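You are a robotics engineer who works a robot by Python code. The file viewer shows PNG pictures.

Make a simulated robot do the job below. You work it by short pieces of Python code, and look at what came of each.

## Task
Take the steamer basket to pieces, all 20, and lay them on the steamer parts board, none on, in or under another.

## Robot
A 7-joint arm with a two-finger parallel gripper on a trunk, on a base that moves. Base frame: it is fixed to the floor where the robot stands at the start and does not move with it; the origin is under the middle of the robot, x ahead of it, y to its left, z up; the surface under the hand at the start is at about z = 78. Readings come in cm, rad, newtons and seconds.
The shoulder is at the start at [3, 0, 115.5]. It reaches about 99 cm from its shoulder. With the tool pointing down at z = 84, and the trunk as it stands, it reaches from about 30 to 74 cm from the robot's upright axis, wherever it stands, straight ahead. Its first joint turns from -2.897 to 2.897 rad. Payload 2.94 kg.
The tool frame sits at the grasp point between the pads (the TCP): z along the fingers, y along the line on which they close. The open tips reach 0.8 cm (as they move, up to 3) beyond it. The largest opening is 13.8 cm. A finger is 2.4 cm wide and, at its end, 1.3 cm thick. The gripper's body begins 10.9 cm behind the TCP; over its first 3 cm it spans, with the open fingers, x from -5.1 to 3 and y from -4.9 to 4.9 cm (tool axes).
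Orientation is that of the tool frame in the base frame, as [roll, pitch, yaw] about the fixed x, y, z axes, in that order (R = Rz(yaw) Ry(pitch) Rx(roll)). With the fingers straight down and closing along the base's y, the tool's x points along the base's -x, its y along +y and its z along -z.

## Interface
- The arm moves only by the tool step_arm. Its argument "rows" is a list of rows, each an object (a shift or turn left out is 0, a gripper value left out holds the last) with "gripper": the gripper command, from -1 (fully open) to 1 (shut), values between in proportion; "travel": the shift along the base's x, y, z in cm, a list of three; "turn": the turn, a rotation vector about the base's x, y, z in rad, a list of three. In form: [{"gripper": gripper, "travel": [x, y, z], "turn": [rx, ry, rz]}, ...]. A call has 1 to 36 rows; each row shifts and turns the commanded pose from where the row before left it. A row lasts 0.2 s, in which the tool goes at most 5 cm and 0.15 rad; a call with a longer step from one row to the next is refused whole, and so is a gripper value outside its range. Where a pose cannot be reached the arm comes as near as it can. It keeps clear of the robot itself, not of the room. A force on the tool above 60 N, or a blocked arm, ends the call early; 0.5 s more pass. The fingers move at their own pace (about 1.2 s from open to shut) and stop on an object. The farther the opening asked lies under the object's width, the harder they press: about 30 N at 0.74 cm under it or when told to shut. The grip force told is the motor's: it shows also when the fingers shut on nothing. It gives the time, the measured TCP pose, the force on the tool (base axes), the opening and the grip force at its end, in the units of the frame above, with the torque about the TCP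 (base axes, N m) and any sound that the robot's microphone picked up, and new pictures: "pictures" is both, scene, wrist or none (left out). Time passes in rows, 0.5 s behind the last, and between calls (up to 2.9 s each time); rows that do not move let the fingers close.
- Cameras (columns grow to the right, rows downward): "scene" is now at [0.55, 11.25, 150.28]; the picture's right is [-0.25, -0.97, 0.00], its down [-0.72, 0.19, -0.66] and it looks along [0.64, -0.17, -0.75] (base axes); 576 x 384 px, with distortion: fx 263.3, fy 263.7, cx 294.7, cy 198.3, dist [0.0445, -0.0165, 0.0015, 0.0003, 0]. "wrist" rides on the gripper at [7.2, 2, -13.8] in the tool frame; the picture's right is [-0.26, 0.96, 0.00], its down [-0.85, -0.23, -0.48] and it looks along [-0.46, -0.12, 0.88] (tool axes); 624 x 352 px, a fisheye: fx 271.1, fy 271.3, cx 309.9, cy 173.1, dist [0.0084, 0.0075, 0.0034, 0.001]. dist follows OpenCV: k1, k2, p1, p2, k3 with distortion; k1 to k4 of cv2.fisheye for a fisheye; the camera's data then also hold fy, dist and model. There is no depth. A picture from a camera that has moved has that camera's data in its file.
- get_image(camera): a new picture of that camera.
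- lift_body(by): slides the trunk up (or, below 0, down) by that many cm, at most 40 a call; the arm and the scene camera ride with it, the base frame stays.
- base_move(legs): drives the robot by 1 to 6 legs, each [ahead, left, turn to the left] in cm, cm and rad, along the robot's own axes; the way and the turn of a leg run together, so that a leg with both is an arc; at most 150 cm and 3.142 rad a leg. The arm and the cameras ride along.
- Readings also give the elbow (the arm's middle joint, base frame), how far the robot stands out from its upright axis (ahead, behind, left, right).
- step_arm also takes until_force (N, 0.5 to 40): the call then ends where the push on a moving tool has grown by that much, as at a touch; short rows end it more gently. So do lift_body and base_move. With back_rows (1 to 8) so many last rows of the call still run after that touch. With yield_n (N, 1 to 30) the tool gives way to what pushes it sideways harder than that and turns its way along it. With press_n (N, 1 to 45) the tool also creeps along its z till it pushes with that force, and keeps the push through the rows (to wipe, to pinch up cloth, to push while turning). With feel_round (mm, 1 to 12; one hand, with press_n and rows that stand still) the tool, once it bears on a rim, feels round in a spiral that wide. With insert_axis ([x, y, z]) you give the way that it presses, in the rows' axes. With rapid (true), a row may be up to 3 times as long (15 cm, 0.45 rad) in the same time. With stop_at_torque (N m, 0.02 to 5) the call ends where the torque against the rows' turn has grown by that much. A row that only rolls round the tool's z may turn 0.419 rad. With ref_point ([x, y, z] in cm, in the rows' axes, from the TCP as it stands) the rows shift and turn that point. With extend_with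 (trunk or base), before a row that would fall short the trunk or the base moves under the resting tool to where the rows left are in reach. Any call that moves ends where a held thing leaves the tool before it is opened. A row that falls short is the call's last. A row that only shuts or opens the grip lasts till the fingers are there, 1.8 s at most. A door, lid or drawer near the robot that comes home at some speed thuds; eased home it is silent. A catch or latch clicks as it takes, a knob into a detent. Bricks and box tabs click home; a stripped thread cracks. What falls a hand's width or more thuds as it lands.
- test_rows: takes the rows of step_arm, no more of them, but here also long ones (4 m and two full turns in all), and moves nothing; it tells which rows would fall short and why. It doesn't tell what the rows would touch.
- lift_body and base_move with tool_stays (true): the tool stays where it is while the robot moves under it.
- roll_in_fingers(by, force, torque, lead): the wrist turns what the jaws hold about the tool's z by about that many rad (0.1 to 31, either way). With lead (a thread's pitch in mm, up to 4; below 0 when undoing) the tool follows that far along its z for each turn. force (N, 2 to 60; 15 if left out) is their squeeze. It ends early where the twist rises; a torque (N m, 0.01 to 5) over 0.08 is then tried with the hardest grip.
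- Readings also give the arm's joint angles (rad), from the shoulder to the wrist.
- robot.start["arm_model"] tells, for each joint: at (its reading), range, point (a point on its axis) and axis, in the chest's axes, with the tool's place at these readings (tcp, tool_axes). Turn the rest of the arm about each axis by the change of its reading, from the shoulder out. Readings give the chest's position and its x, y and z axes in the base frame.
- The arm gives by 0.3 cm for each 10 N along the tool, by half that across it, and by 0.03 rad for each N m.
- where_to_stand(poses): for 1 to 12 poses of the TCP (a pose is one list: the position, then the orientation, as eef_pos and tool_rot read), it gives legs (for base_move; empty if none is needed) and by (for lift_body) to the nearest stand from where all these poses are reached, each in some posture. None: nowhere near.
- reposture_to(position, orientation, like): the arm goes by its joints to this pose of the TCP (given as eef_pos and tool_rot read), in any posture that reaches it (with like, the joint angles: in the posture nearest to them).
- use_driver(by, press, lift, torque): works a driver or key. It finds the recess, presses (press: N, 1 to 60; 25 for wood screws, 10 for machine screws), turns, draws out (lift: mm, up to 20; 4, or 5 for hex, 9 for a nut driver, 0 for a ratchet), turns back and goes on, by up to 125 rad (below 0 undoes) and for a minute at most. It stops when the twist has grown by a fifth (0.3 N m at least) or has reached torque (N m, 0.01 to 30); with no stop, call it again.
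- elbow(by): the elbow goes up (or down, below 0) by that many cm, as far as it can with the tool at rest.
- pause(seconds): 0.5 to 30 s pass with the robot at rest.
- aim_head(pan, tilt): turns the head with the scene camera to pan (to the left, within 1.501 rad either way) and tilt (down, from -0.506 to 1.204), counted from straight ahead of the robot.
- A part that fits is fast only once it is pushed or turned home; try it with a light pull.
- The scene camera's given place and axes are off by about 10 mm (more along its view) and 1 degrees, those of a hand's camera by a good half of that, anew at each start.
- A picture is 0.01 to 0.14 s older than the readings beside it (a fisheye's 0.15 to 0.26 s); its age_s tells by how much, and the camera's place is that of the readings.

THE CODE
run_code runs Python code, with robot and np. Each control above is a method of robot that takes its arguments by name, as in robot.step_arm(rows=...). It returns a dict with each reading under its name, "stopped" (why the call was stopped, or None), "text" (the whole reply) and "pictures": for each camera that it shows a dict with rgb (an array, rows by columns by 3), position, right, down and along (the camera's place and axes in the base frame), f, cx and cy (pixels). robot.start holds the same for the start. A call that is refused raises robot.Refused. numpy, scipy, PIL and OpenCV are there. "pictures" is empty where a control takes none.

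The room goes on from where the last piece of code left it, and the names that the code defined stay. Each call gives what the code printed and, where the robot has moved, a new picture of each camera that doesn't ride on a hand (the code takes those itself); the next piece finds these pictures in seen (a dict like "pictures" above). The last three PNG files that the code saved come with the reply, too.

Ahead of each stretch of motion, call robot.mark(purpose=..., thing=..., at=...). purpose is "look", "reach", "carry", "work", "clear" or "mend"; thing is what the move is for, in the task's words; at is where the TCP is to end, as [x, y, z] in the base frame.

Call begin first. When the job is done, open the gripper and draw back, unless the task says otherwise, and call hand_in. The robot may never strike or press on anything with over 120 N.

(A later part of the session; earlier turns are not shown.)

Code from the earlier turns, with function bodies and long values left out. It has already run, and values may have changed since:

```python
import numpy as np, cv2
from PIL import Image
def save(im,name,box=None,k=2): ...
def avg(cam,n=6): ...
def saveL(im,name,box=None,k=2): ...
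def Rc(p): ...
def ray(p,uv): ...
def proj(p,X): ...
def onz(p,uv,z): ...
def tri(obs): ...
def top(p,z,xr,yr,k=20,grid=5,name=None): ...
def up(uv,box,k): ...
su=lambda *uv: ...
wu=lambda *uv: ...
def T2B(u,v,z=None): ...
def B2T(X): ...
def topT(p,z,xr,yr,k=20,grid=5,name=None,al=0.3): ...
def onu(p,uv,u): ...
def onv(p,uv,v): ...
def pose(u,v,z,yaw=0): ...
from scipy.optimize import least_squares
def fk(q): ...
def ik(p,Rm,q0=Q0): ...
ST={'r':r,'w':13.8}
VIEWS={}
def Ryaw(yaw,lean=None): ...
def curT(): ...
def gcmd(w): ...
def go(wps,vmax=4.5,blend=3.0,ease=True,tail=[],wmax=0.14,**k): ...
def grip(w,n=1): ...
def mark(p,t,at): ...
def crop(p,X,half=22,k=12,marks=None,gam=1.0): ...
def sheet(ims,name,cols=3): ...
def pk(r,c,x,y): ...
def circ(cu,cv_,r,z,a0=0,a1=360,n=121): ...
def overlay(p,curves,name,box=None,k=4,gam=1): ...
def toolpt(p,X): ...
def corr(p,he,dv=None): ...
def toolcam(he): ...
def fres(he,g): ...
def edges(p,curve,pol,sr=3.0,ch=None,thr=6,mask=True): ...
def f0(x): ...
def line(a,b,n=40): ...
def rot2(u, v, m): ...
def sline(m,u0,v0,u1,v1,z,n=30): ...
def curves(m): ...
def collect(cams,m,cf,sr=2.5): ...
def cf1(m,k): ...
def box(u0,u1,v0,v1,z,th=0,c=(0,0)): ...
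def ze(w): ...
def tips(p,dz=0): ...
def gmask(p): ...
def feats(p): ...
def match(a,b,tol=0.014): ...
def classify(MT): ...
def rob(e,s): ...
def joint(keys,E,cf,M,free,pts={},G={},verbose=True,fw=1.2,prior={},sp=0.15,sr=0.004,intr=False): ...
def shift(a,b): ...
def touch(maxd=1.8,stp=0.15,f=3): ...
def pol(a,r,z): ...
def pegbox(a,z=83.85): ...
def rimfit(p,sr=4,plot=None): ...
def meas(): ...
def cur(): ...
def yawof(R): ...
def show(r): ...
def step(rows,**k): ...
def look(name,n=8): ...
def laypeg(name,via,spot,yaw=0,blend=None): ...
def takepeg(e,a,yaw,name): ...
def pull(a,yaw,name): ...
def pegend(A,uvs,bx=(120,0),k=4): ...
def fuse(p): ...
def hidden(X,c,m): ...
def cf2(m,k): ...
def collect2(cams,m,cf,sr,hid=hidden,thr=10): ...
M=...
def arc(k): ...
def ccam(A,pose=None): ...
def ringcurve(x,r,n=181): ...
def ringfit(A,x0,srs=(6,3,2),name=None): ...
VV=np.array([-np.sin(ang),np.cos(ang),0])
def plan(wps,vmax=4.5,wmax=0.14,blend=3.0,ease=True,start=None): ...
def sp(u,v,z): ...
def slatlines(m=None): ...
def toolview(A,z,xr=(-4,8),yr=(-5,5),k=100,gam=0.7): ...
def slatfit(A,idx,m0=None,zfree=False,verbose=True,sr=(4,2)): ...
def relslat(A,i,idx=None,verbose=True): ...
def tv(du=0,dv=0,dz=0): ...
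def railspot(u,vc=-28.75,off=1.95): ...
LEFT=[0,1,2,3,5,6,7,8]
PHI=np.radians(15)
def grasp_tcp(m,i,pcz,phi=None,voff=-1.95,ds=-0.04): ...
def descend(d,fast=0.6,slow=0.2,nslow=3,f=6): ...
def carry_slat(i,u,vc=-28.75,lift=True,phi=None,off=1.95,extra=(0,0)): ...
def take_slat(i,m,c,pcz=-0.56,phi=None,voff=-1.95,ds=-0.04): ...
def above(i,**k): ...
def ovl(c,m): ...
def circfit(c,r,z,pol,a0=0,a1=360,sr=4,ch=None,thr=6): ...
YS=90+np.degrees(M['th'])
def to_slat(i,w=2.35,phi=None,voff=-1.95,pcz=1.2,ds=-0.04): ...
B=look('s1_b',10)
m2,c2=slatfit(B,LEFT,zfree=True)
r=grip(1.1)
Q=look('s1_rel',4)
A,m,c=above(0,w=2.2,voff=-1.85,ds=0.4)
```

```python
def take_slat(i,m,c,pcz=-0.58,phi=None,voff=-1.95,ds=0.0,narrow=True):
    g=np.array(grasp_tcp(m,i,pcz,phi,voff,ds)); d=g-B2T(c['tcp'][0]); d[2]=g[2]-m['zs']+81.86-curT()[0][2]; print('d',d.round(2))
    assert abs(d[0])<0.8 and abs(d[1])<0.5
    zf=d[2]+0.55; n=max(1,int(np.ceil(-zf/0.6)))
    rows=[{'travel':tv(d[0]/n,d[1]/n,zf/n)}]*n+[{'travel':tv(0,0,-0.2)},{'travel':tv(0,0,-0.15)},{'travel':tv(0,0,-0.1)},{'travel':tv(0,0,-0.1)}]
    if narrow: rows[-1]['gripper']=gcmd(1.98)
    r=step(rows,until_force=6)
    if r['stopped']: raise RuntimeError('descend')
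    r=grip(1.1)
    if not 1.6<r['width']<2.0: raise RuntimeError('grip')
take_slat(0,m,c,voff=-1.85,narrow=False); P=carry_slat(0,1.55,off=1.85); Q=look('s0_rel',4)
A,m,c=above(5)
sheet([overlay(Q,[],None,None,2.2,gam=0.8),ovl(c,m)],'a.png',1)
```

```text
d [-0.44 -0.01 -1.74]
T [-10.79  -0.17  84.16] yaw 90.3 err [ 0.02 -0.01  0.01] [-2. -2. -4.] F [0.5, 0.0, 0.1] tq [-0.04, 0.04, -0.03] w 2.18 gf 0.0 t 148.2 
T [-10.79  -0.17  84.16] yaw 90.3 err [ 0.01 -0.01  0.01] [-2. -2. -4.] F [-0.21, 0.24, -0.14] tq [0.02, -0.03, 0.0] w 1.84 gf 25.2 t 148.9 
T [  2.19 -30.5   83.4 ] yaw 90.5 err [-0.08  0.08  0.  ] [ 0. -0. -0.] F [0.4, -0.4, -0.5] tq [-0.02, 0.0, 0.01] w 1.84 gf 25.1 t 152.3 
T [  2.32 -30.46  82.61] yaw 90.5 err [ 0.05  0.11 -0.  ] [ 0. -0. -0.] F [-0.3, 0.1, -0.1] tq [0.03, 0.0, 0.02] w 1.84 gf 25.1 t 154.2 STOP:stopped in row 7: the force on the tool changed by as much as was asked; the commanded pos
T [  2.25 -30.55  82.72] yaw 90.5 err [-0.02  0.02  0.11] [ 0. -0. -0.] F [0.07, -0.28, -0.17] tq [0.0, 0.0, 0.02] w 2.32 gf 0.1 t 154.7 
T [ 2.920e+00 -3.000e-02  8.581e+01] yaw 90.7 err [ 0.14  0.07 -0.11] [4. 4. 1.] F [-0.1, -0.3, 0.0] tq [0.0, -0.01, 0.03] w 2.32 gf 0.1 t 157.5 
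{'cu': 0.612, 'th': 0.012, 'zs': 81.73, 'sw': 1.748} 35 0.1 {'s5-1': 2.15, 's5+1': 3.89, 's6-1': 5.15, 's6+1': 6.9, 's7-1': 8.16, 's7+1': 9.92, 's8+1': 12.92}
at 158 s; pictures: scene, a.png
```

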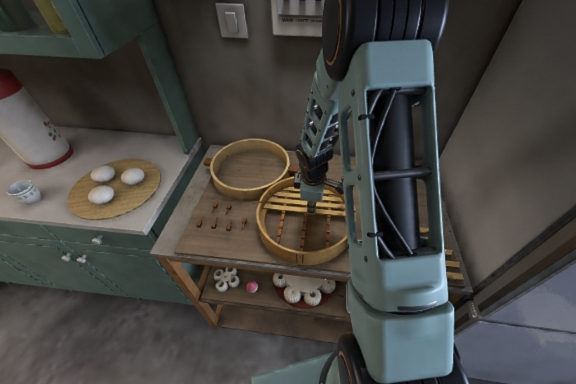

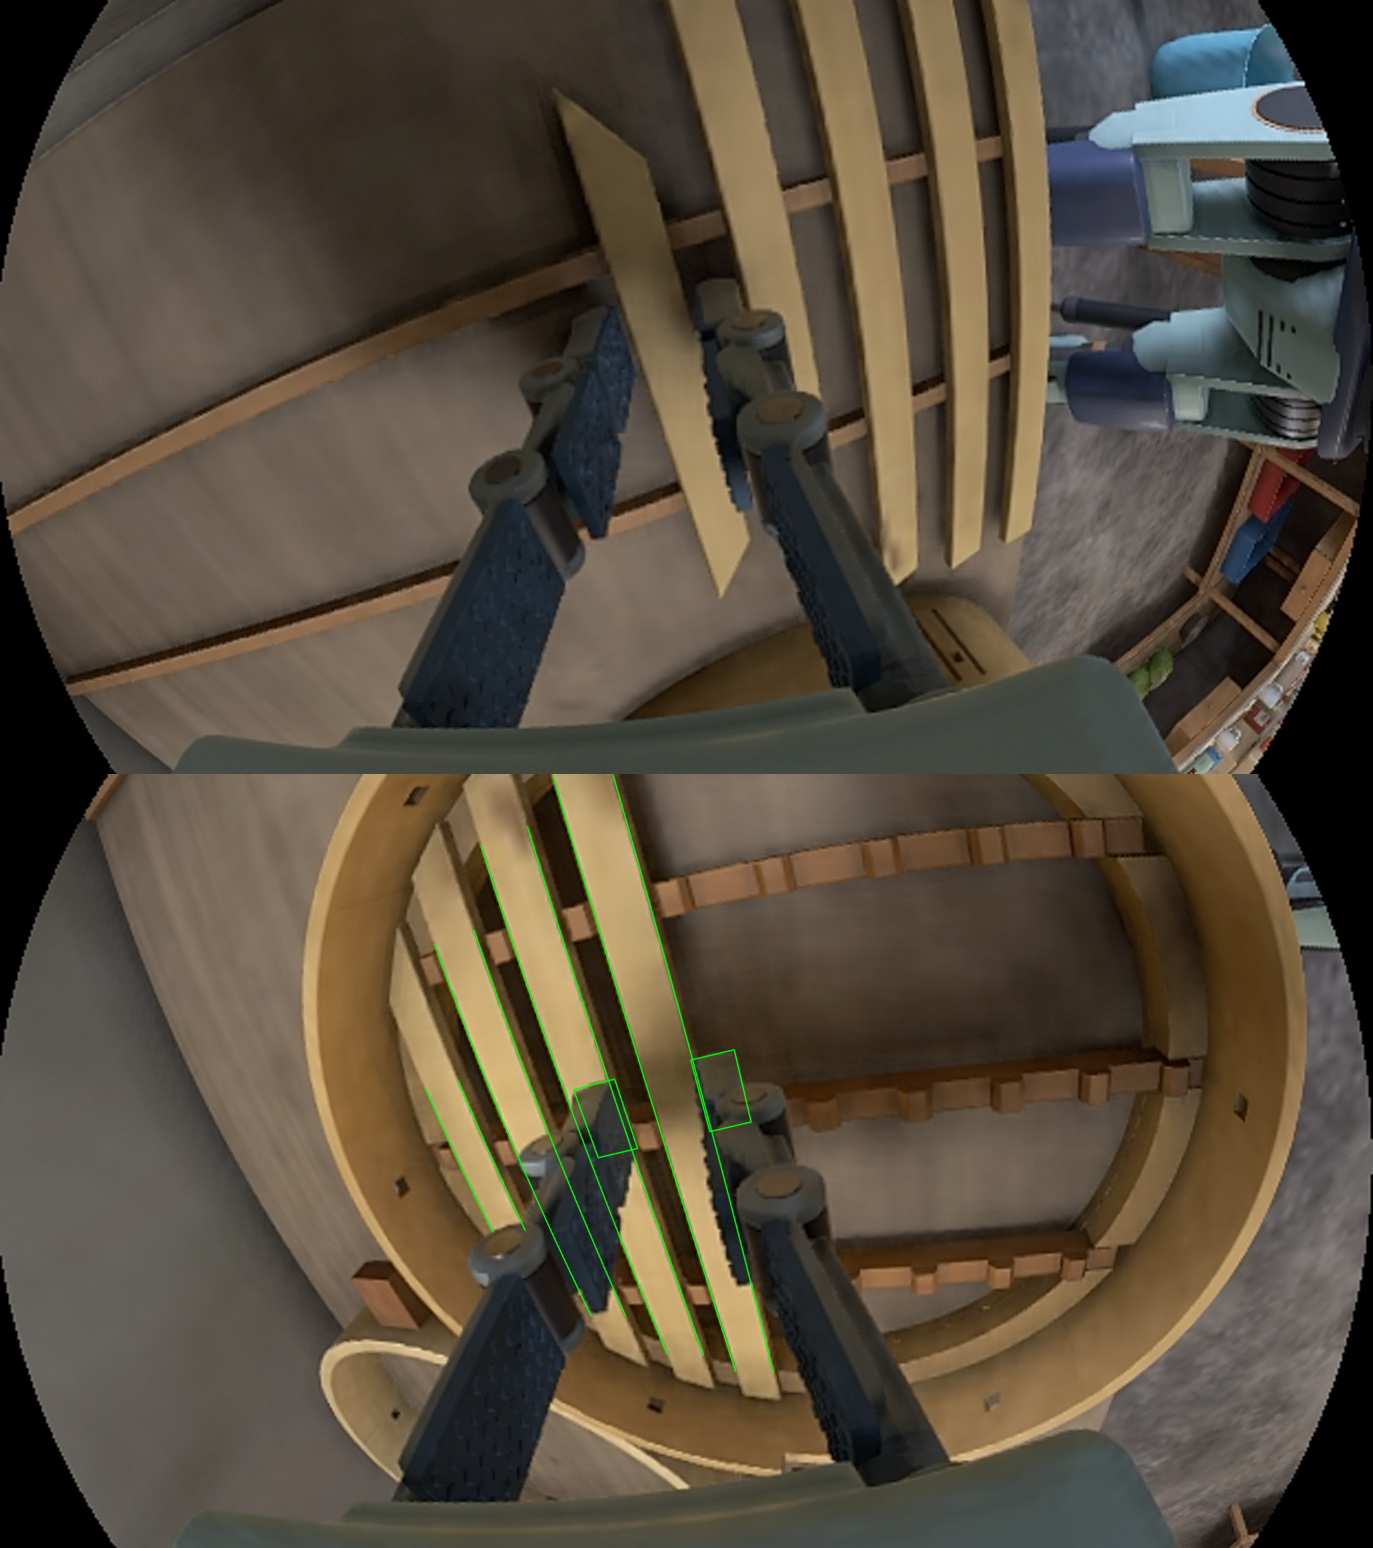

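```python
M.update(Ri=14.88,Ro=15.57,dZ=3.69,sw=1.755)
def slatfit(A,idx,m0=None,zfree=True,verbose=True,sr=(4,2)):
    c=ccam(A); m=dict(m0 or M); keys=['cu','cv','th','zs']
    def cf(m,k):
        d={n:v for n,v in cf2(m,k).items() if n[0]=='s' and int(n[1]) in idx}
        d['Ri']=(circ(m['cu'],m['cv'],m['Ri'],m['zs']+m['dZ'],n=161),1,None); d['Ro']=(circ(m['cu'],m['cv'],m['Ro'],m['zs']+m['dZ'],n=161),-1,None); return d
    def hid(X,cp,m):
        T=B2T(X); o=B2T(cp); t=(m['Zt']-T[:,2])/(o[2]-T[:,2]); Q=T+(o-T)*t[:,None]; return np.hypot(Q[:,0]-m['cu'],Q[:,1]-m['cv'])>14.4
    for s in sr:
        Ee=collect2({'a':c},m,cf,s,hid,thr=7)
        def f(x):
            mm=dict(m); mm.update(zip(keys,x)); cs=cf(mm,0)
            return np.concatenate([((proj(c,cs[n][0][i])-q)*nn).sum(1) for _,n,i,q,nn in Ee]+[[(x[2]-M['th'])/0.01]])
        so=least_squares(f,[m[k] for k in keys],loss='cauchy',f_scale=0.3); m.update(zip(keys,so.x))
    off={}
    for _,n,i,q,nn in Ee:
        if n[0]=='s':
            T=B2T(onz(c,q,m['zs'])); u=(T[:,0]-m['cu'])*np.cos(m['th'])+(T[:,1]-m['cv'])*np.sin(m['th']); off[n]=round(float(np.median(u)),2)
    if verbose: print({k:round(float(m[k]),3) for k in keys},len(so.fun),np.median(np.abs(so.fun)).round(2),off)
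    return m,c
for k,ix in (('s4_b',range(9)),('s3_c',[0,1,2,5,6,7,8]),('s1_b',[0,1,5,6,7,8]),('s0_a',[0,5,6,7,8])): slatfit(VIEWS[k],ix)
m,c=slatfit(A,LEFT); print(B2T(c['tcp'][0]).round(2),np.round(grasp_tcp(m,5,-0.58,ds=0),2))
```

```text
{'cu': 0.496, 'cv': 1.836, 'th': 0.012, 'zs': 81.861} 241 0.12 {'s0-1': -12.88, 's0+1': -11.12, 's1-1': -9.87, 's1+1': -8.13, 's2-1': -6.86, 's2+1': -5.12, 's3-1': -3.88, 's3+1': -2.11, 's4-1': -0.9, 's4+1': 0.89, 's5-1': 2.16, 's5+1': 3.89, 's6-1': 5.16, 's6+1': 6.9, 's7-1': 8.16, 's7+1': 9.92, 's8-1': 11.18, 's8+1': 12.92}
{'cu': 0.481, 'cv': 1.907, 'th': 0.013, 'zs': 81.863} 191 0.12 {'s0-1': -12.88, 's0+1': -11.12, 's1-1': -9.87, 's1+1': -8.13, 's2-1': -6.88, 's2+1': -5.14, 's5-1': 2.19, 's5+1': 3.95, 's6-1': 5.14, 's6+1': 6.89, 's7-1': 8.17, 's7+1': 9.92, 's8-1': 11.19, 's8+1': 12.94}
{'cu': 0.463, 'cv': 1.823, 'th': 0.011, 'zs': 81.855} 107 0.2 {'s1+1': -8.14, 's5-1': 2.18, 's5+1': 3.93, 's6-1': 5.12, 's6+1': 6.89, 's7-1': 8.15, 's7+1': 9.92, 's8-1': 11.17, 's8+1': 12.94}
{'cu': 0.416, 'cv': 1.852, 'th': 0.011, 'zs': 81.849} 100 0.13 {'s5-1': 2.14, 's5+1': 3.9, 's6-1': 5.15, 's6+1': 6.9, 's7-1': 8.15, 's7+1': 9.93, 's8-1': 11.17, 's8+1': 12.93}
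{'cu': 0.617, 'cv': 1.755, 'th': 0.012, 'zs': 81.713} 158 0.12 {'s5-1': 2.16, 's5+1': 3.9, 's6-1': 5.14, 's6+1': 6.89, 's7-1': 8.17, 's7+1': 9.92, 's8+1': 12.94}
[ 2.850e+00 -2.000e-02  8.591e+01] [ 2.88 -0.17 84.  ]
at 158 s; pictures: none, as the robot has not moved
```

```python
def take_slat(i,m,c,pcz=-0.58,phi=None,voff=-1.95,ds=0.0,narrow=True):
    g=np.array(grasp_tcp(m,i,pcz,phi,voff,ds)); d=g-B2T(c['tcp'][0]); d[2]=0.7*d[2]+0.3*(g[2]-m['zs']+81.86-curT()[0][2]); print('d',d.round(2))
    assert abs(d[0])<0.8 and abs(d[1])<0.5
    zf=d[2]+0.55; n=max(1,int(np.ceil(-zf/0.7)))
    rows=[{'travel':tv(d[0]/n,d[1]/n,zf/n)}]*n+[{'travel':tv(0,0,-0.2)},{'travel':tv(0,0,-0.15)},{'travel':tv(0,0,-0.1)},{'travel':tv(0,0,-0.1)}]
    if narrow: rows[-1]['gripper']=gcmd(1.98)
    r=step(rows,until_force=6)
    if r['stopped']: raise RuntimeError('descend')
    r=grip(1.1)
    if not 1.6<r['width']<2.0: raise RuntimeError('grip')
take_slat(5,m,c); P=carry_slat(5,16.75,-28.5); Q=look('s5_rel',4)
A,m,c=above(6)
sheet([overlay(Q,[],None,None,2.2,gam=0.8),ovl(c,m)],'a.png',1)
```

```text
d [ 0.02 -0.15 -1.86]
T [ 2.82 -0.13 84.13] yaw 90.7 err [-0.    0.1   0.09] [3. 4. 1.] F [-0.2, 0.4, 0.3] tq [-0.04, 0.0, 0.02] w 1.99 gf 0.0 t 159.2 
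T [ 2.82 -0.13 84.13] yaw 90.7 err [-0.    0.08  0.08] [3. 3. 1.] F [0.38, 0.14, 0.09] tq [-0.03, 0.02, 0.03] w 1.84 gf 24.7 t 159.9 
T [ 16.01 -30.33  83.32] yaw 90.8 err [-0.01 -0.1  -0.08] [-3. -4.  2.] F [-1.4, -0.7, 0.5] tq [0.04, 0.01, -0.01] w 1.84 gf 24.5 t 163.3 
T [ 16.06 -30.09  82.68] yaw 90.6 err [ 0.04  0.15 -0.  ] [ 1. -3. -1.] F [-0.4, -0.5, 0.6] tq [-0.02, 0.02, 0.0] w 1.84 gf 24.5 t 165.3 STOP:stopped in row 8: the force on the tool changed by as much as was asked; the commanded pos
T [ 16.06 -30.09  82.67] yaw 90.6 err [ 0.04  0.15 -0.01] [ 1. -3. -1.] F [0.41, 0.05, 0.18] tq [-0.02, 0.01, 0.0] w 2.36 gf 0.1 t 165.9 
T [ 5.830e+00 -1.000e-02  8.597e+01] yaw 90.6 err [0.04 0.05 0.05] [ 1. -3.  0.] F [0.6, -0.1, -0.5] tq [-0.02, 0.01, 0.01] w 2.36 gf 0.1 t 169.0 
{'cu': 0.528, 'cv': 1.83, 'th': 0.016, 'zs': 81.891} 110 0.11 {'s6-1': 5.17, 's6+1': 6.91, 's7-1': 8.18, 's7+1': 9.92}
at 169 s; pictures: scene, a.png
```

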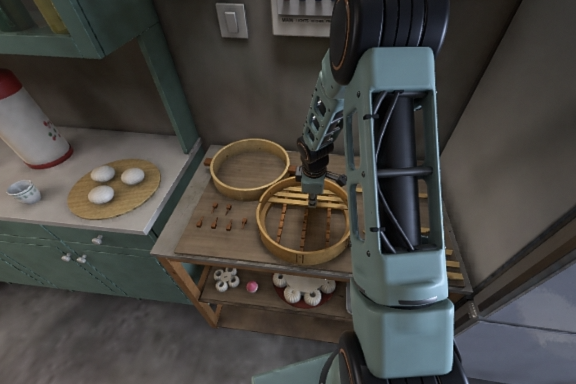

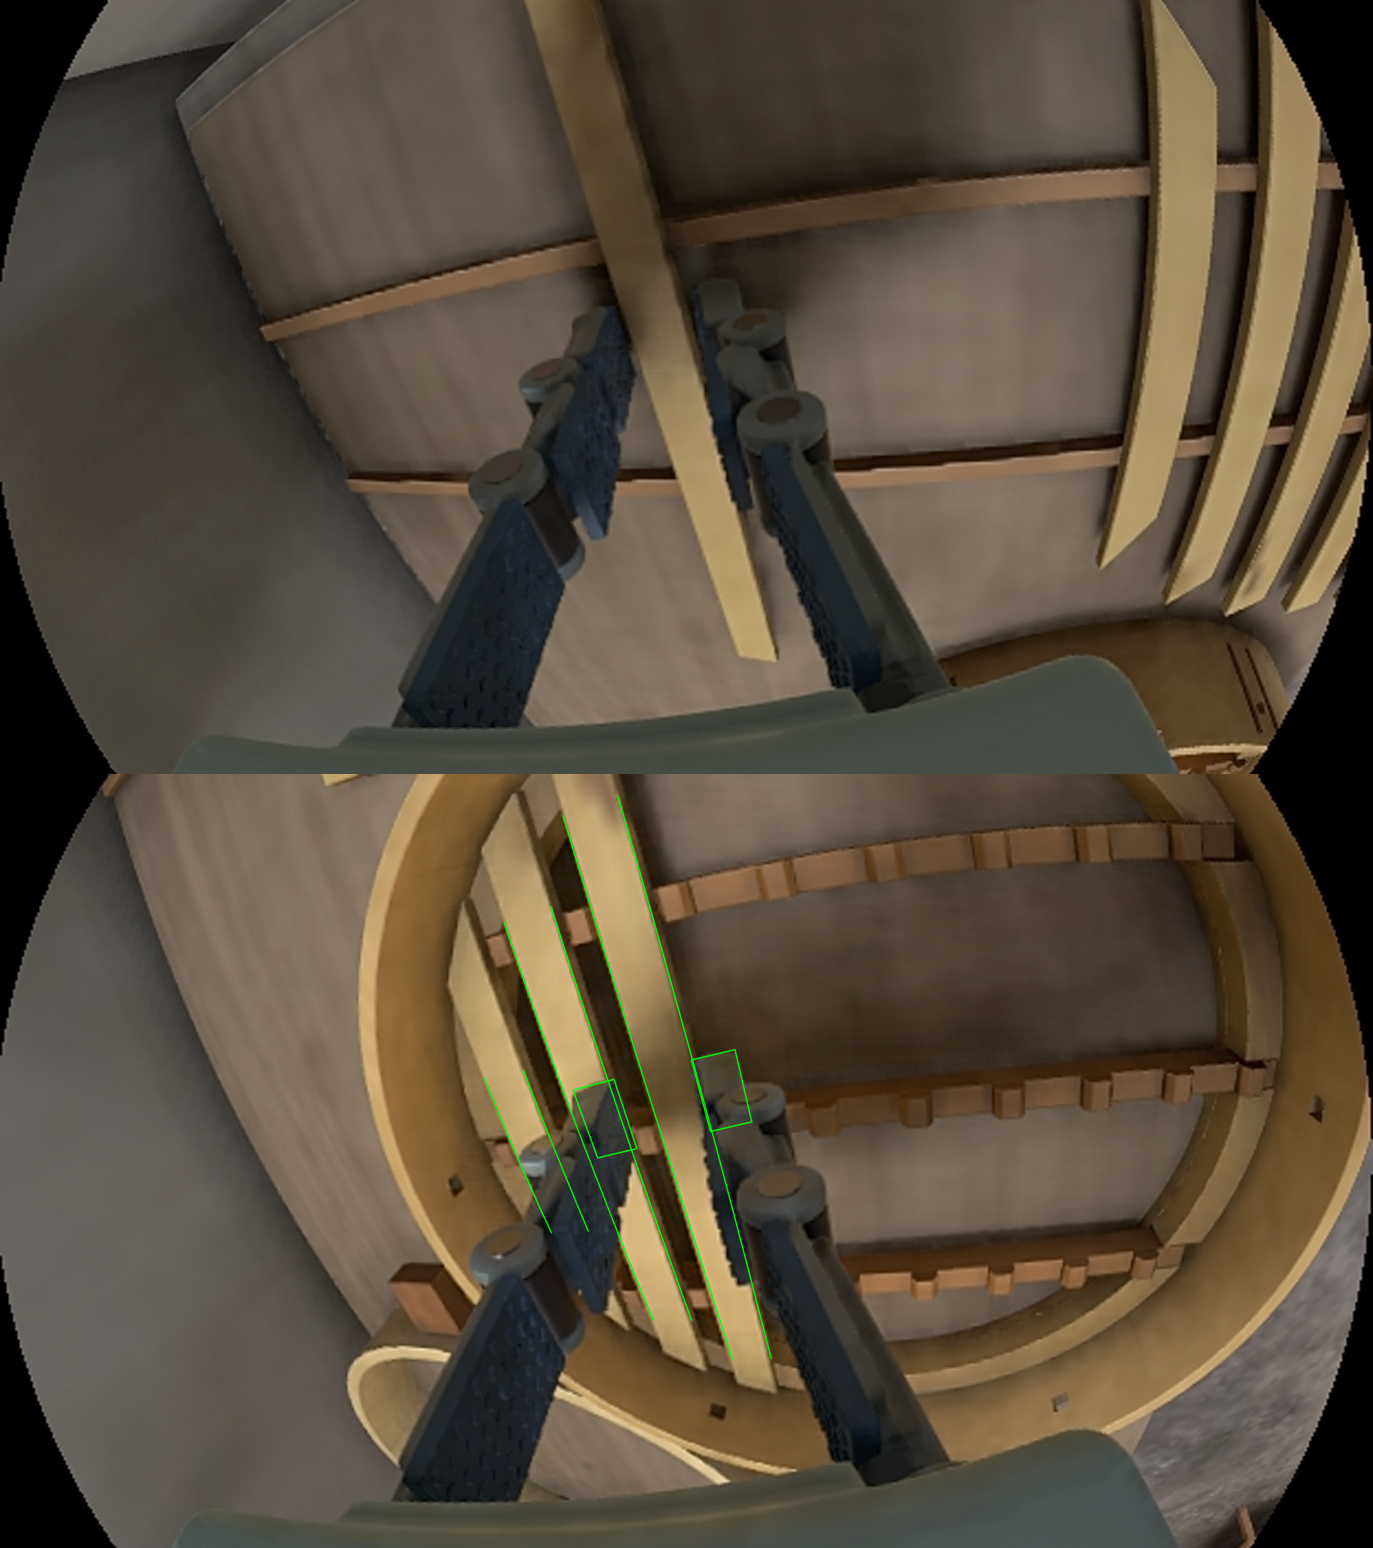

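```python
take_slat(6,m,c); P=carry_slat(6,13.1,-28.6)
A,m,c=above(7)
assert abs(m['zs']-81.85)<0.25
take_slat(7,m,c); P=carry_slat(7,9.45); Q=look('s7_rel',4)
A,m,c=above(8,w=2.2,voff=-1.85,ds=0.4)
sheet([overlay(Q,[],None,None,2.2,gam=0.8),ovl(c,m)],'a.png',1)
```

```text
d [-0.   -0.   -1.76]
T [ 5.74 -0.12 84.15] yaw 90.6 err [-0.05 -0.06 -0.02] [ 1. -3.  0.] F [0.7, 0.0, -0.3] tq [0.03, -0.01, -0.01] w 1.95 gf 0.1 t 170.7 
T [ 5.74 -0.12 84.15] yaw 90.6 err [-0.04 -0.05 -0.01] [ 1. -2.  0.] F [0.12, 0.14, 0.16] tq [0.0, 0.01, 0.0] w 1.82 gf 29.9 t 171.2 
T [ 12.31 -30.28  83.53] yaw 90.6 err [-0.06  0.1   0.13] [-2.  1. -1.] F [0.5, 0.3, -0.3] tq [0.04, 0.01, -0.05] w 1.82 gf 30.3 t 174.7 
T [ 12.27 -30.24  82.77] yaw 90.6 err [-0.09  0.13  0.  ] [ 0.  2. -1.] F [-0.3, -0.3, -0.5] tq [0.0, -0.03, -0.01] w 1.82 gf 29.8 t 176.4 STOP:stopped in row 6: the force on the tool changed by as much as was asked; the commanded pos
T [ 12.27 -30.24  82.76] yaw 90.6 err [-0.09  0.13 -0.01] [ 0.  2. -1.] F [-0.03, -0.21, 0.39] tq [0.02, -0.02, 0.03] w 2.32 gf 0.2 t 176.9 
T [ 8.800e+00 -3.000e-02  8.586e+01] yaw 90.6 err [ 0.01 -0.01 -0.06] [-0.  2. -1.] F [-0.3, 0.6, -0.3] tq [0.01, 0.02, 0.01] w 2.32 gf 0.1 t 179.8 
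{'cu': 0.522, 'cv': 1.842, 'th': 0.016, 'zs': 81.79} 76 0.13 {'s7-1': 8.16, 's7+1': 9.91}
d [-0.02  0.06 -1.81]
T [ 8.83  0.18 84.2 ] yaw 90.6 err [0.05 0.15 0.1 ] [-0.  2. -1.] F [-0.2, -0.5, -0.2] tq [0.0, -0.03, -0.01] w 1.97 gf 0.1 t 181.7 
T [ 8.82  0.18 84.2 ] yaw 90.6 err [0.03 0.13 0.08] [-0.  2. -1.] F [-0.06, 0.0, -0.05] tq [0.02, -0.01, -0.02] w 1.84 gf 25.6 t 182.5 
T [  8.74 -30.6   83.34] yaw 90.6 err [ 0.02 -0.03 -0.06] [-0.  2. -1.] F [0.4, -0.5, -1.2] tq [0.01, -0.01, -0.01] w 1.84 gf 25.1 t 185.9 
T [  8.71 -30.62  82.72] yaw 90.6 err [-0.01 -0.03 -0.  ] [-0.  2. -1.] F [0.0, 0.4, 1.1] tq [-0.02, 0.05, 0.01] w 1.84 gf 24.5 t 187.7 STOP:stopped in row 6: the force on the tool changed by as much as was asked; the commanded pos
T [  8.71 -30.62  82.71] yaw 90.6 err [-0.01 -0.03 -0.01] [-0.  2. -1.] F [0.13, -0.28, 0.31] tq [0.0, 0.01, 0.0] w 2.31 gf 0.0 t 188.2 
T [1.139e+01 7.000e-02 8.585e+01] yaw 90.5 err [ 0.03 -0.03 -0.07] [-0.  5. -4.] F [0.4, -0.9, 0.6] tq [0.0, -0.03, 0.01] w 2.17 gf 0.0 t 191.0 
{'cu': 0.508, 'cv': 1.769, 'th': 0.011, 'zs': 81.757} 47 0.13 {}
at 191 s; pictures: scene, a.png
```

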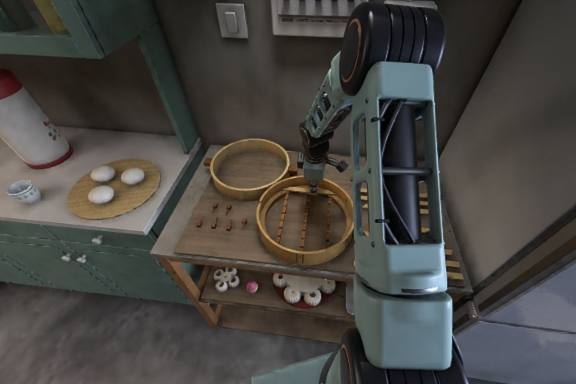

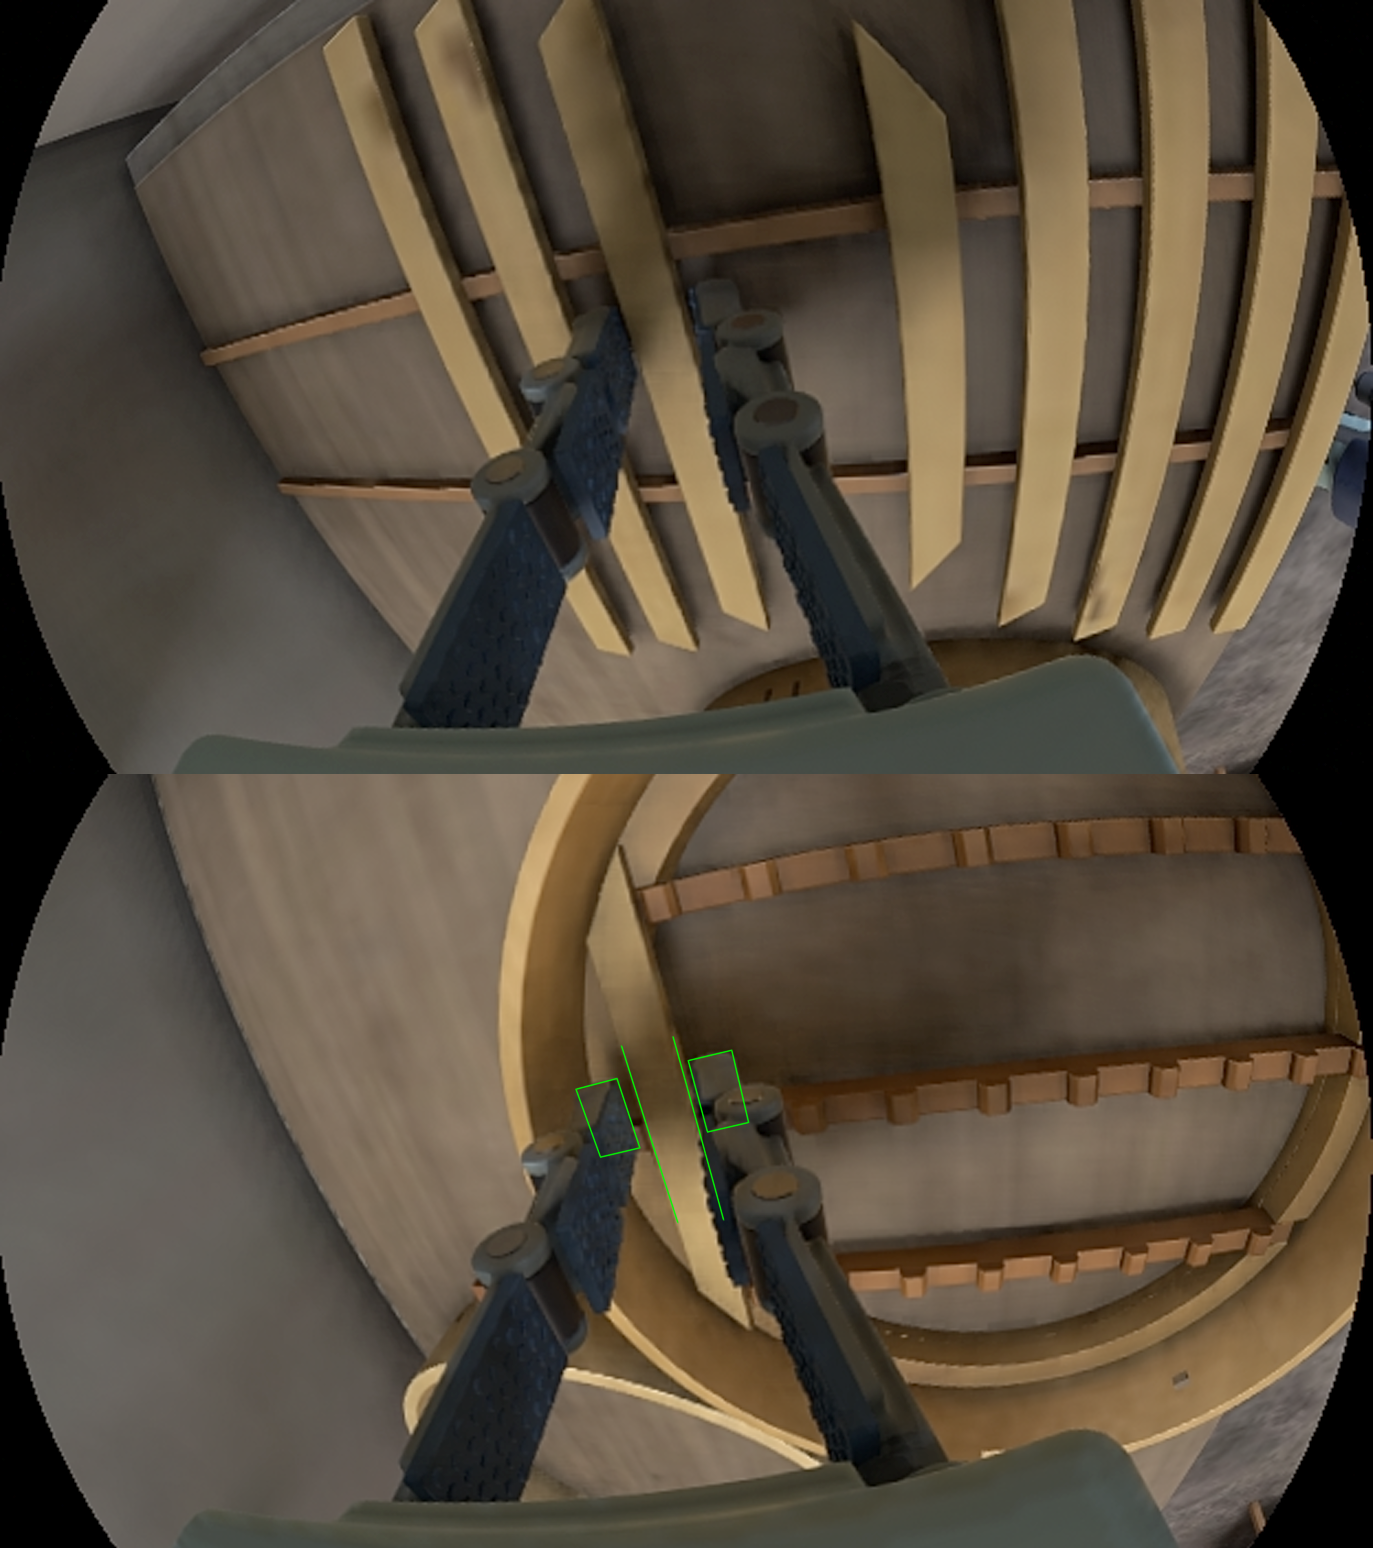

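```python
topT(ccam(Q),80.4,(-16,24),(-46,-10),28,grid=1,name='a.png',al=0.12)
cA=ccam(VIEWS['s5_a']); sheet([topT(cA,81.12,(-16,17),(-10,13),34,grid=1,al=0.12),topT(c,81.16,(-16,17),(-10,13),34,grid=1,al=0.12)],'b.png',2)
```

```text
at 191 s; pictures: a.png, b.png
```

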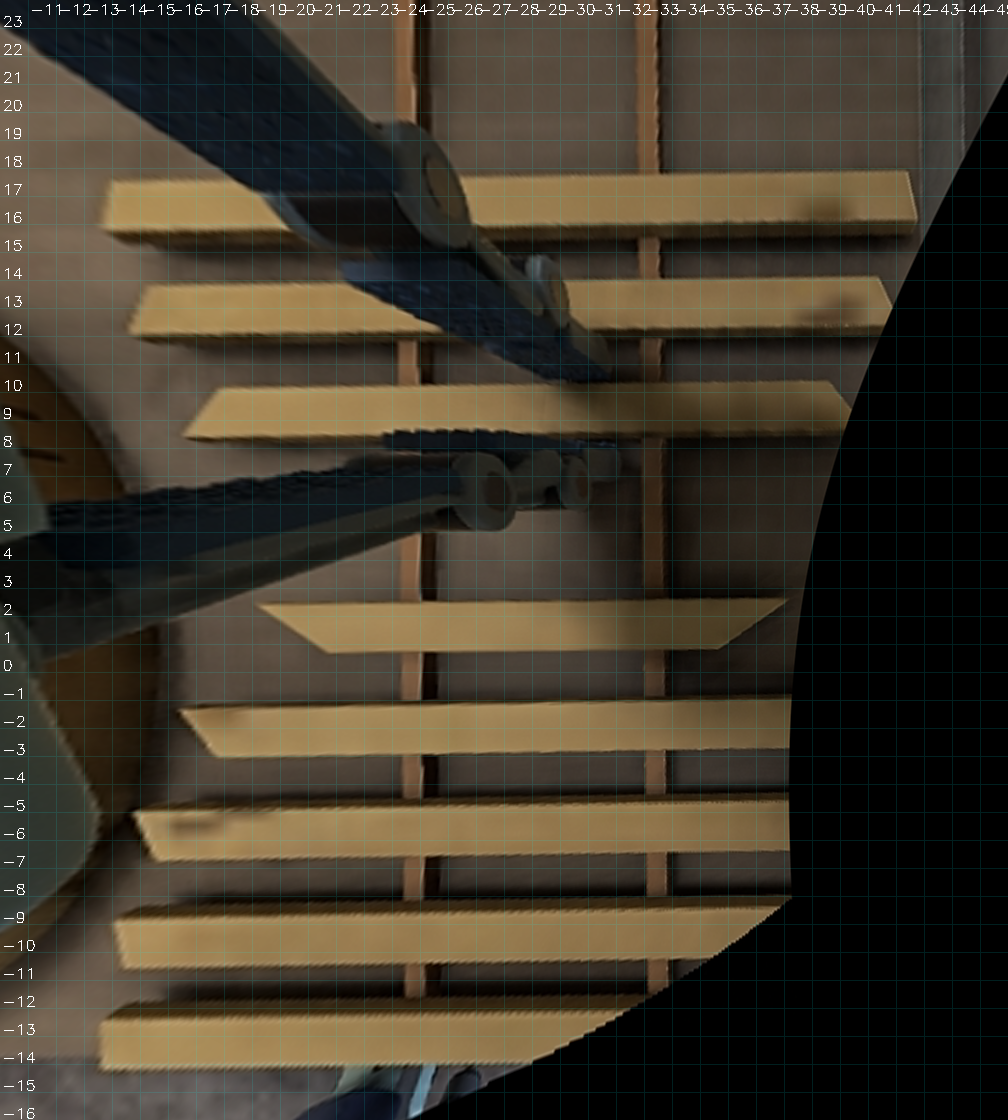

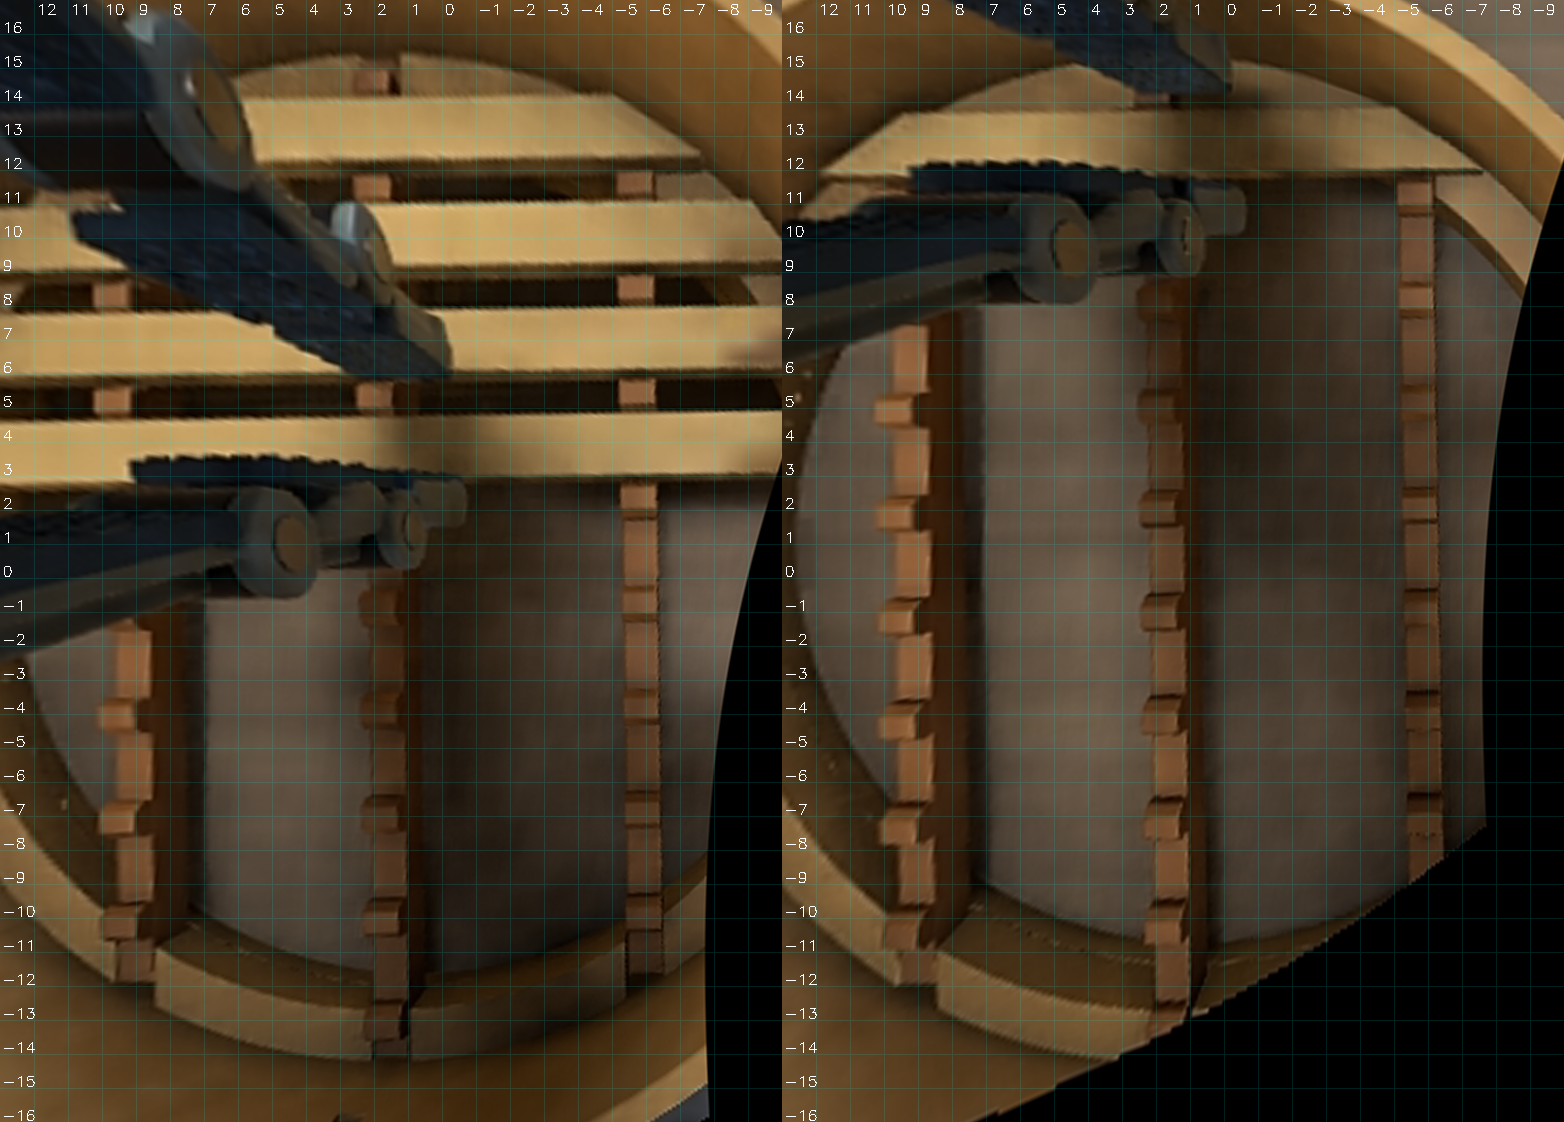

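```python
take_slat(8,m,c,voff=-1.85,narrow=False); P=carry_slat(8,5.75,off=1.85); Q=look('s8_rel',4)
YB=np.degrees(M['th'])
def to_bar(vb,name,w=2.6):
    p,y=curT(); g=sp(0,vb,85.6); mark('reach',name,sp(0,vb,83.3)); ST['lean']=np.zeros(3)
    rows,e=plan([(p[0],p[1],p[2]+3,y)],vmax=2.0,ease=False)
    # rise straight first, keeping the lean
    pre=[{'travel':tv(0,0,1.0)},{'travel':tv(0,0,2.2)}]; p0,R0=cur(); p0=p0+[0,0,3.2]
    rows,e=plan([(p[0],p[1],91.5,y-8,w),(g[0],g[1],92,YB+8,w),g+(YB,w)],blend=[2.5,2.5],vmax=4.2,wmax=0.135,start=(p0,R0))
    r=step(pre+rows+[{}]); ST['yaw']=e[3]; ST['w']=e[4]; return r
to_bar(-7.5,'right cross bar')
A=look('b1_a',10); m,c=slatfit(A,[])
def barbox(m,vb,z=81.25):
    L=14.6 if vb==0 else 12.2; return np.concatenate([sline(m,-L,vb-0.5,L,vb-0.5,z),sline(m,L,vb+0.5,-L,vb+0.5,z),sline(m,-L,vb+0.5,-L,vb-0.5,z,2)])
def ovb(c,m,bars): return overlay(c,[barbox(m,b,m['zs']-0.6) for b in bars]+[circ(m['cu'],m['cv'],m['Ri'],m['zs']+m['dZ'])]+tips(c),None,None,2.2,gam=0.8)
sheet([overlay(Q,[],None,None,2.2,gam=0.8),ovb(c,m,(-7.5,0,7.5))],'a.png',1)
```

```text
d [ 0.42 -0.05 -1.82]
T [1.175e+01 1.000e-02 8.420e+01] yaw 90.5 err [-0.03 -0.03  0.11] [-1.  2. -3.] F [0.4, 0.0, 0.0] tq [0.04, 0.02, 0.02] w 2.17 gf 0.6 t 192.7 
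T [11.68  0.09 84.09] yaw 90.5 err [-0.1   0.05 -0.02] [-1.  2. -3.] F [0.16, 0.27, 0.58] tq [0.0, 0.01, 0.0] w 1.82 gf 25.6 t 193.4 
T [  5.01 -30.52  83.12] yaw 90.5 err [-0.02  0.01 -0.28] [-1.  3. -3.] F [0.0, -1.1, -0.2] tq [-0.02, 0.02, -0.05] w 1.82 gf 25.8 t 196.9 
T [  4.88 -30.46  82.69] yaw 90.5 err [-0.14  0.06  0.  ] [-1.  2. -3.] F [0.6, 0.0, 0.9] tq [0.01, 0.02, -0.02] w 1.82 gf 25.6 t 198.7 STOP:stopped in row 7: the force on the tool changed by as much as was asked; the commanded pos
T [  4.91 -30.62  82.58] yaw 90.5 err [-0.11 -0.1  -0.11] [-1.  2. -3.] F [0.21, 0.0, 0.29] tq [0.0, 0.02, 0.01] w 2.33 gf 0.0 t 199.5 
T [ 0.45 -5.68 85.45] yaw 0.3 err [-0.11 -0.01 -0.15] [-4.  0. -6.] F [0.4, 0.5, 1.0] tq [0.01, -0.03, 0.0] w 2.57 gf 0.0 t 203.2 
{'cu': 0.574, 'cv': 1.753, 'th': 0.011, 'zs': 81.982} 63 0.09 {}
at 203 s; pictures: scene, a.png
```

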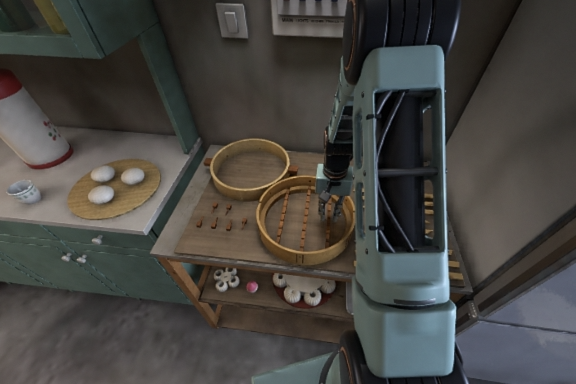

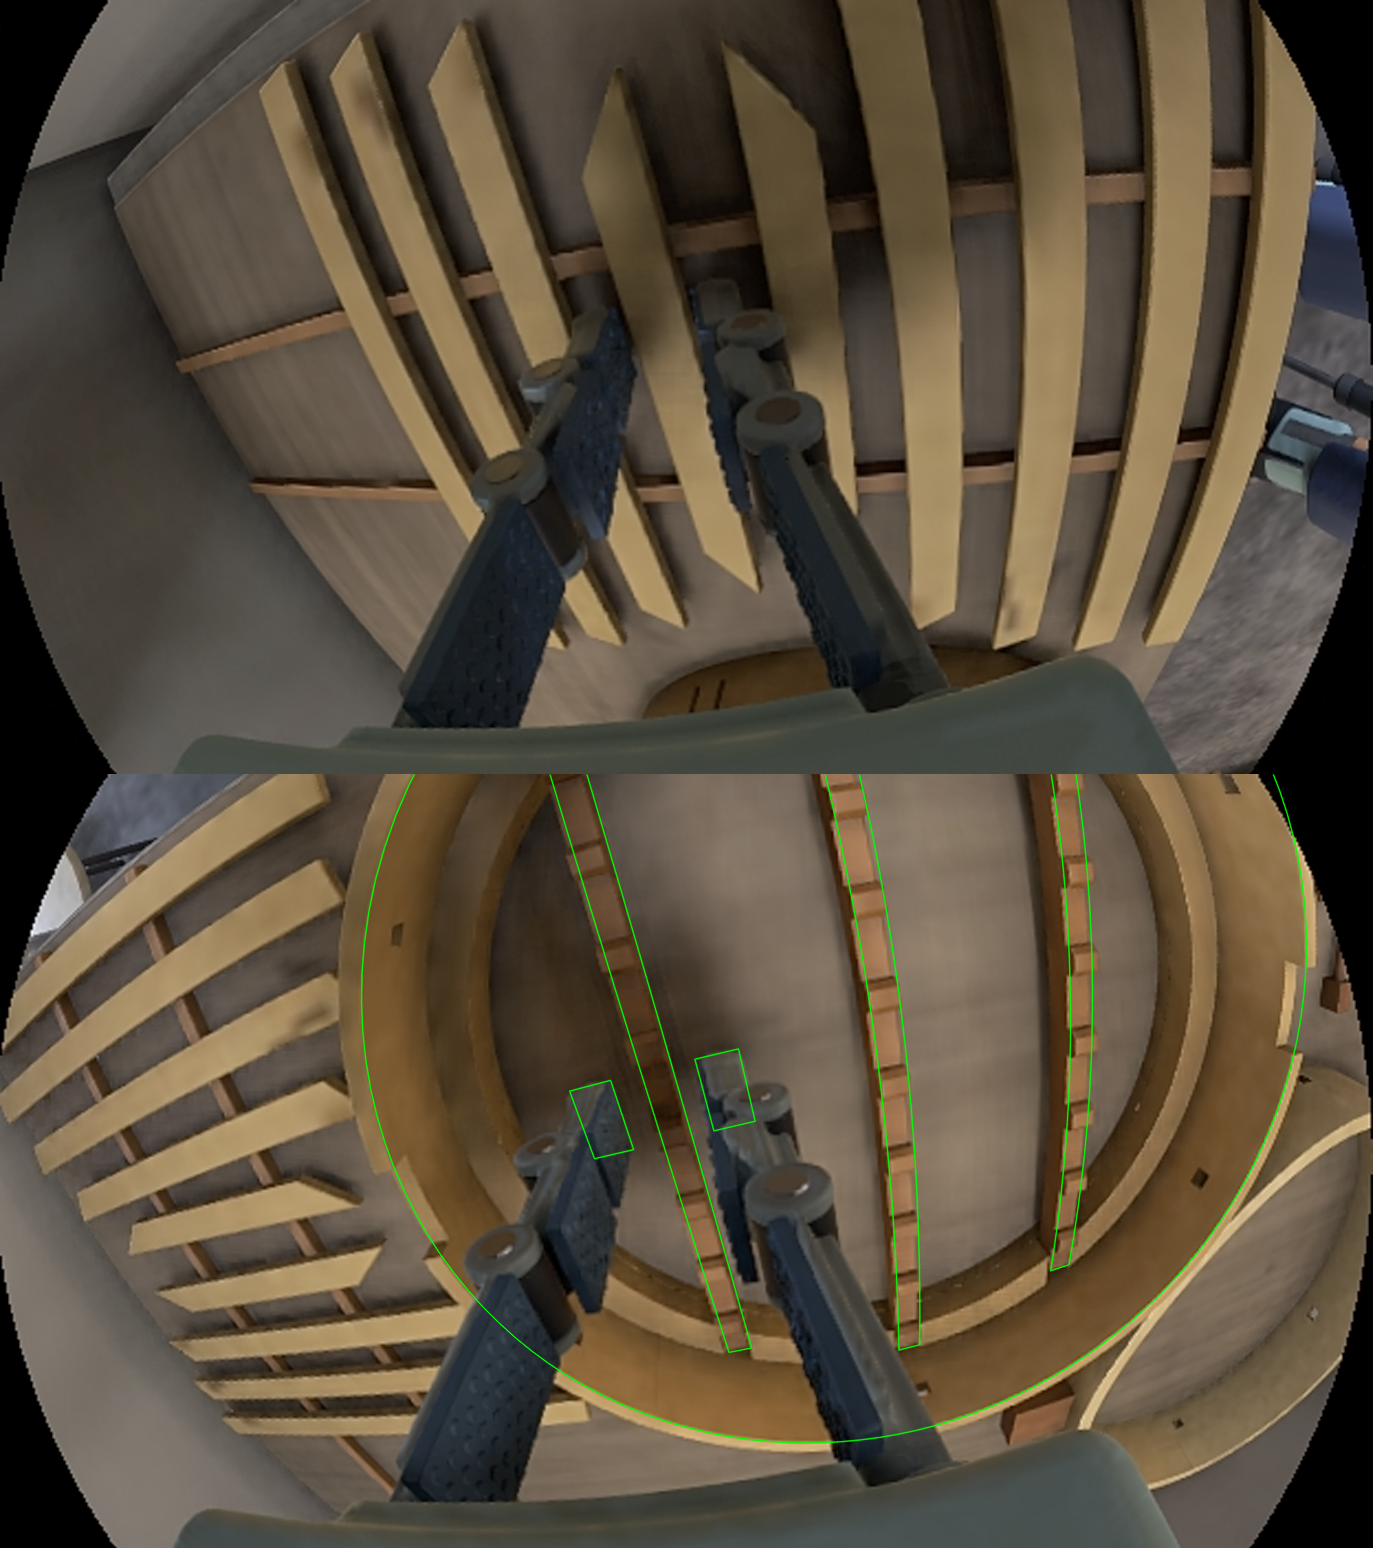

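```python
def take_bar(vb,m,c):
    a,b=rot2(0,vb,m); d=np.array([a,b,0])-B2T(c['tcp'][0]); d[2]=83.35-curT()[0][2]; print('d',d.round(2)); assert abs(d[0])<0.6 and abs(d[1])<0.5
    rows=[{'travel':tv(d[0]/2,d[1]/2,d[2]*0.33)}]*2+[{'travel':tv(0,0,d[2]*0.22)},{'travel':tv(0,0,d[2]*0.12)}]
    r=step(rows,until_force=6)
    if r['stopped']: raise RuntimeError('descend')
    r=grip(0.1)
    if not 0.8<r['width']<1.25: raise RuntimeError('grip')
def carry_bar(name,u,v,zt,yaw=90.6):
    mark('carry',name,(u,v,zt))
    r=step([{'travel':tv(0,0,0.4)},{'travel':tv(0,0,0.5)},{'travel':tv(0,0,0.6)}],until_force=5)
    if r['stopped']: raise RuntimeError('lift')
    p,y=curT()
    r=go([(p[0],p[1],90.5,y),(p[0]+0.15*(u-p[0]),p[1]+0.15*(v-p[1]),92.5,y+8),(u,v,91.5,yaw),(u,v,zt+0.7,yaw)],vmax=4,blend=[1.0,3,2.5])
    if r['stopped'] or r['width']<0.8: raise RuntimeError('carry')
take_bar(-7.47,m,c); carry_bar('right cross bar',-13.8,26.5,82.3)
B=look('b1_above',6); cB=ccam(B)
overlay(cB,[box(-14.3,-13.3,14.3,38.7,79.0)],'a.png',None,2.3,gam=0.8); topT(cB,79,(-19,0),(12,44),34,grid=1,name='b.png',al=0.12);
```

```text
d [ 0.16 -0.02 -2.23]
T [ 0.68 -5.61 83.45] yaw 0.4 err [-0.02  0.08  0.1 ] [-3.  0. -3.] F [0.7, -0.3, 0.2] tq [0.03, 0.02, -0.01] w 2.58 gf 0.0 t 204.7 
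T [ 0.67 -5.62 83.42] yaw 0.4 err [-0.03  0.06  0.06] [-3.  0. -2.] F [-0.16, -0.18, 0.11] tq [-0.01, 0.0, 0.02] w 1.0 gf 29.9 t 205.5 
T [ 0.57 -5.67 84.89] yaw 0.4 err [-0.12  0.    0.02] [-2.  0. -2.] F [0.0, 0.1, -0.4] tq [-0.01, 0.02, 0.05] w 1.0 gf 30.0 t 206.6 
T [-13.87  26.47  83.  ] yaw 90.7 err [-0.07 -0.03  0.  ] [ 3. -3.  1.] F [-0.5, -0.2, -0.4] tq [0.01, -0.02, -0.01] w 1.0 gf 29.7 t 210.4
at 210 s; pictures: scene, a.png, b.png
```

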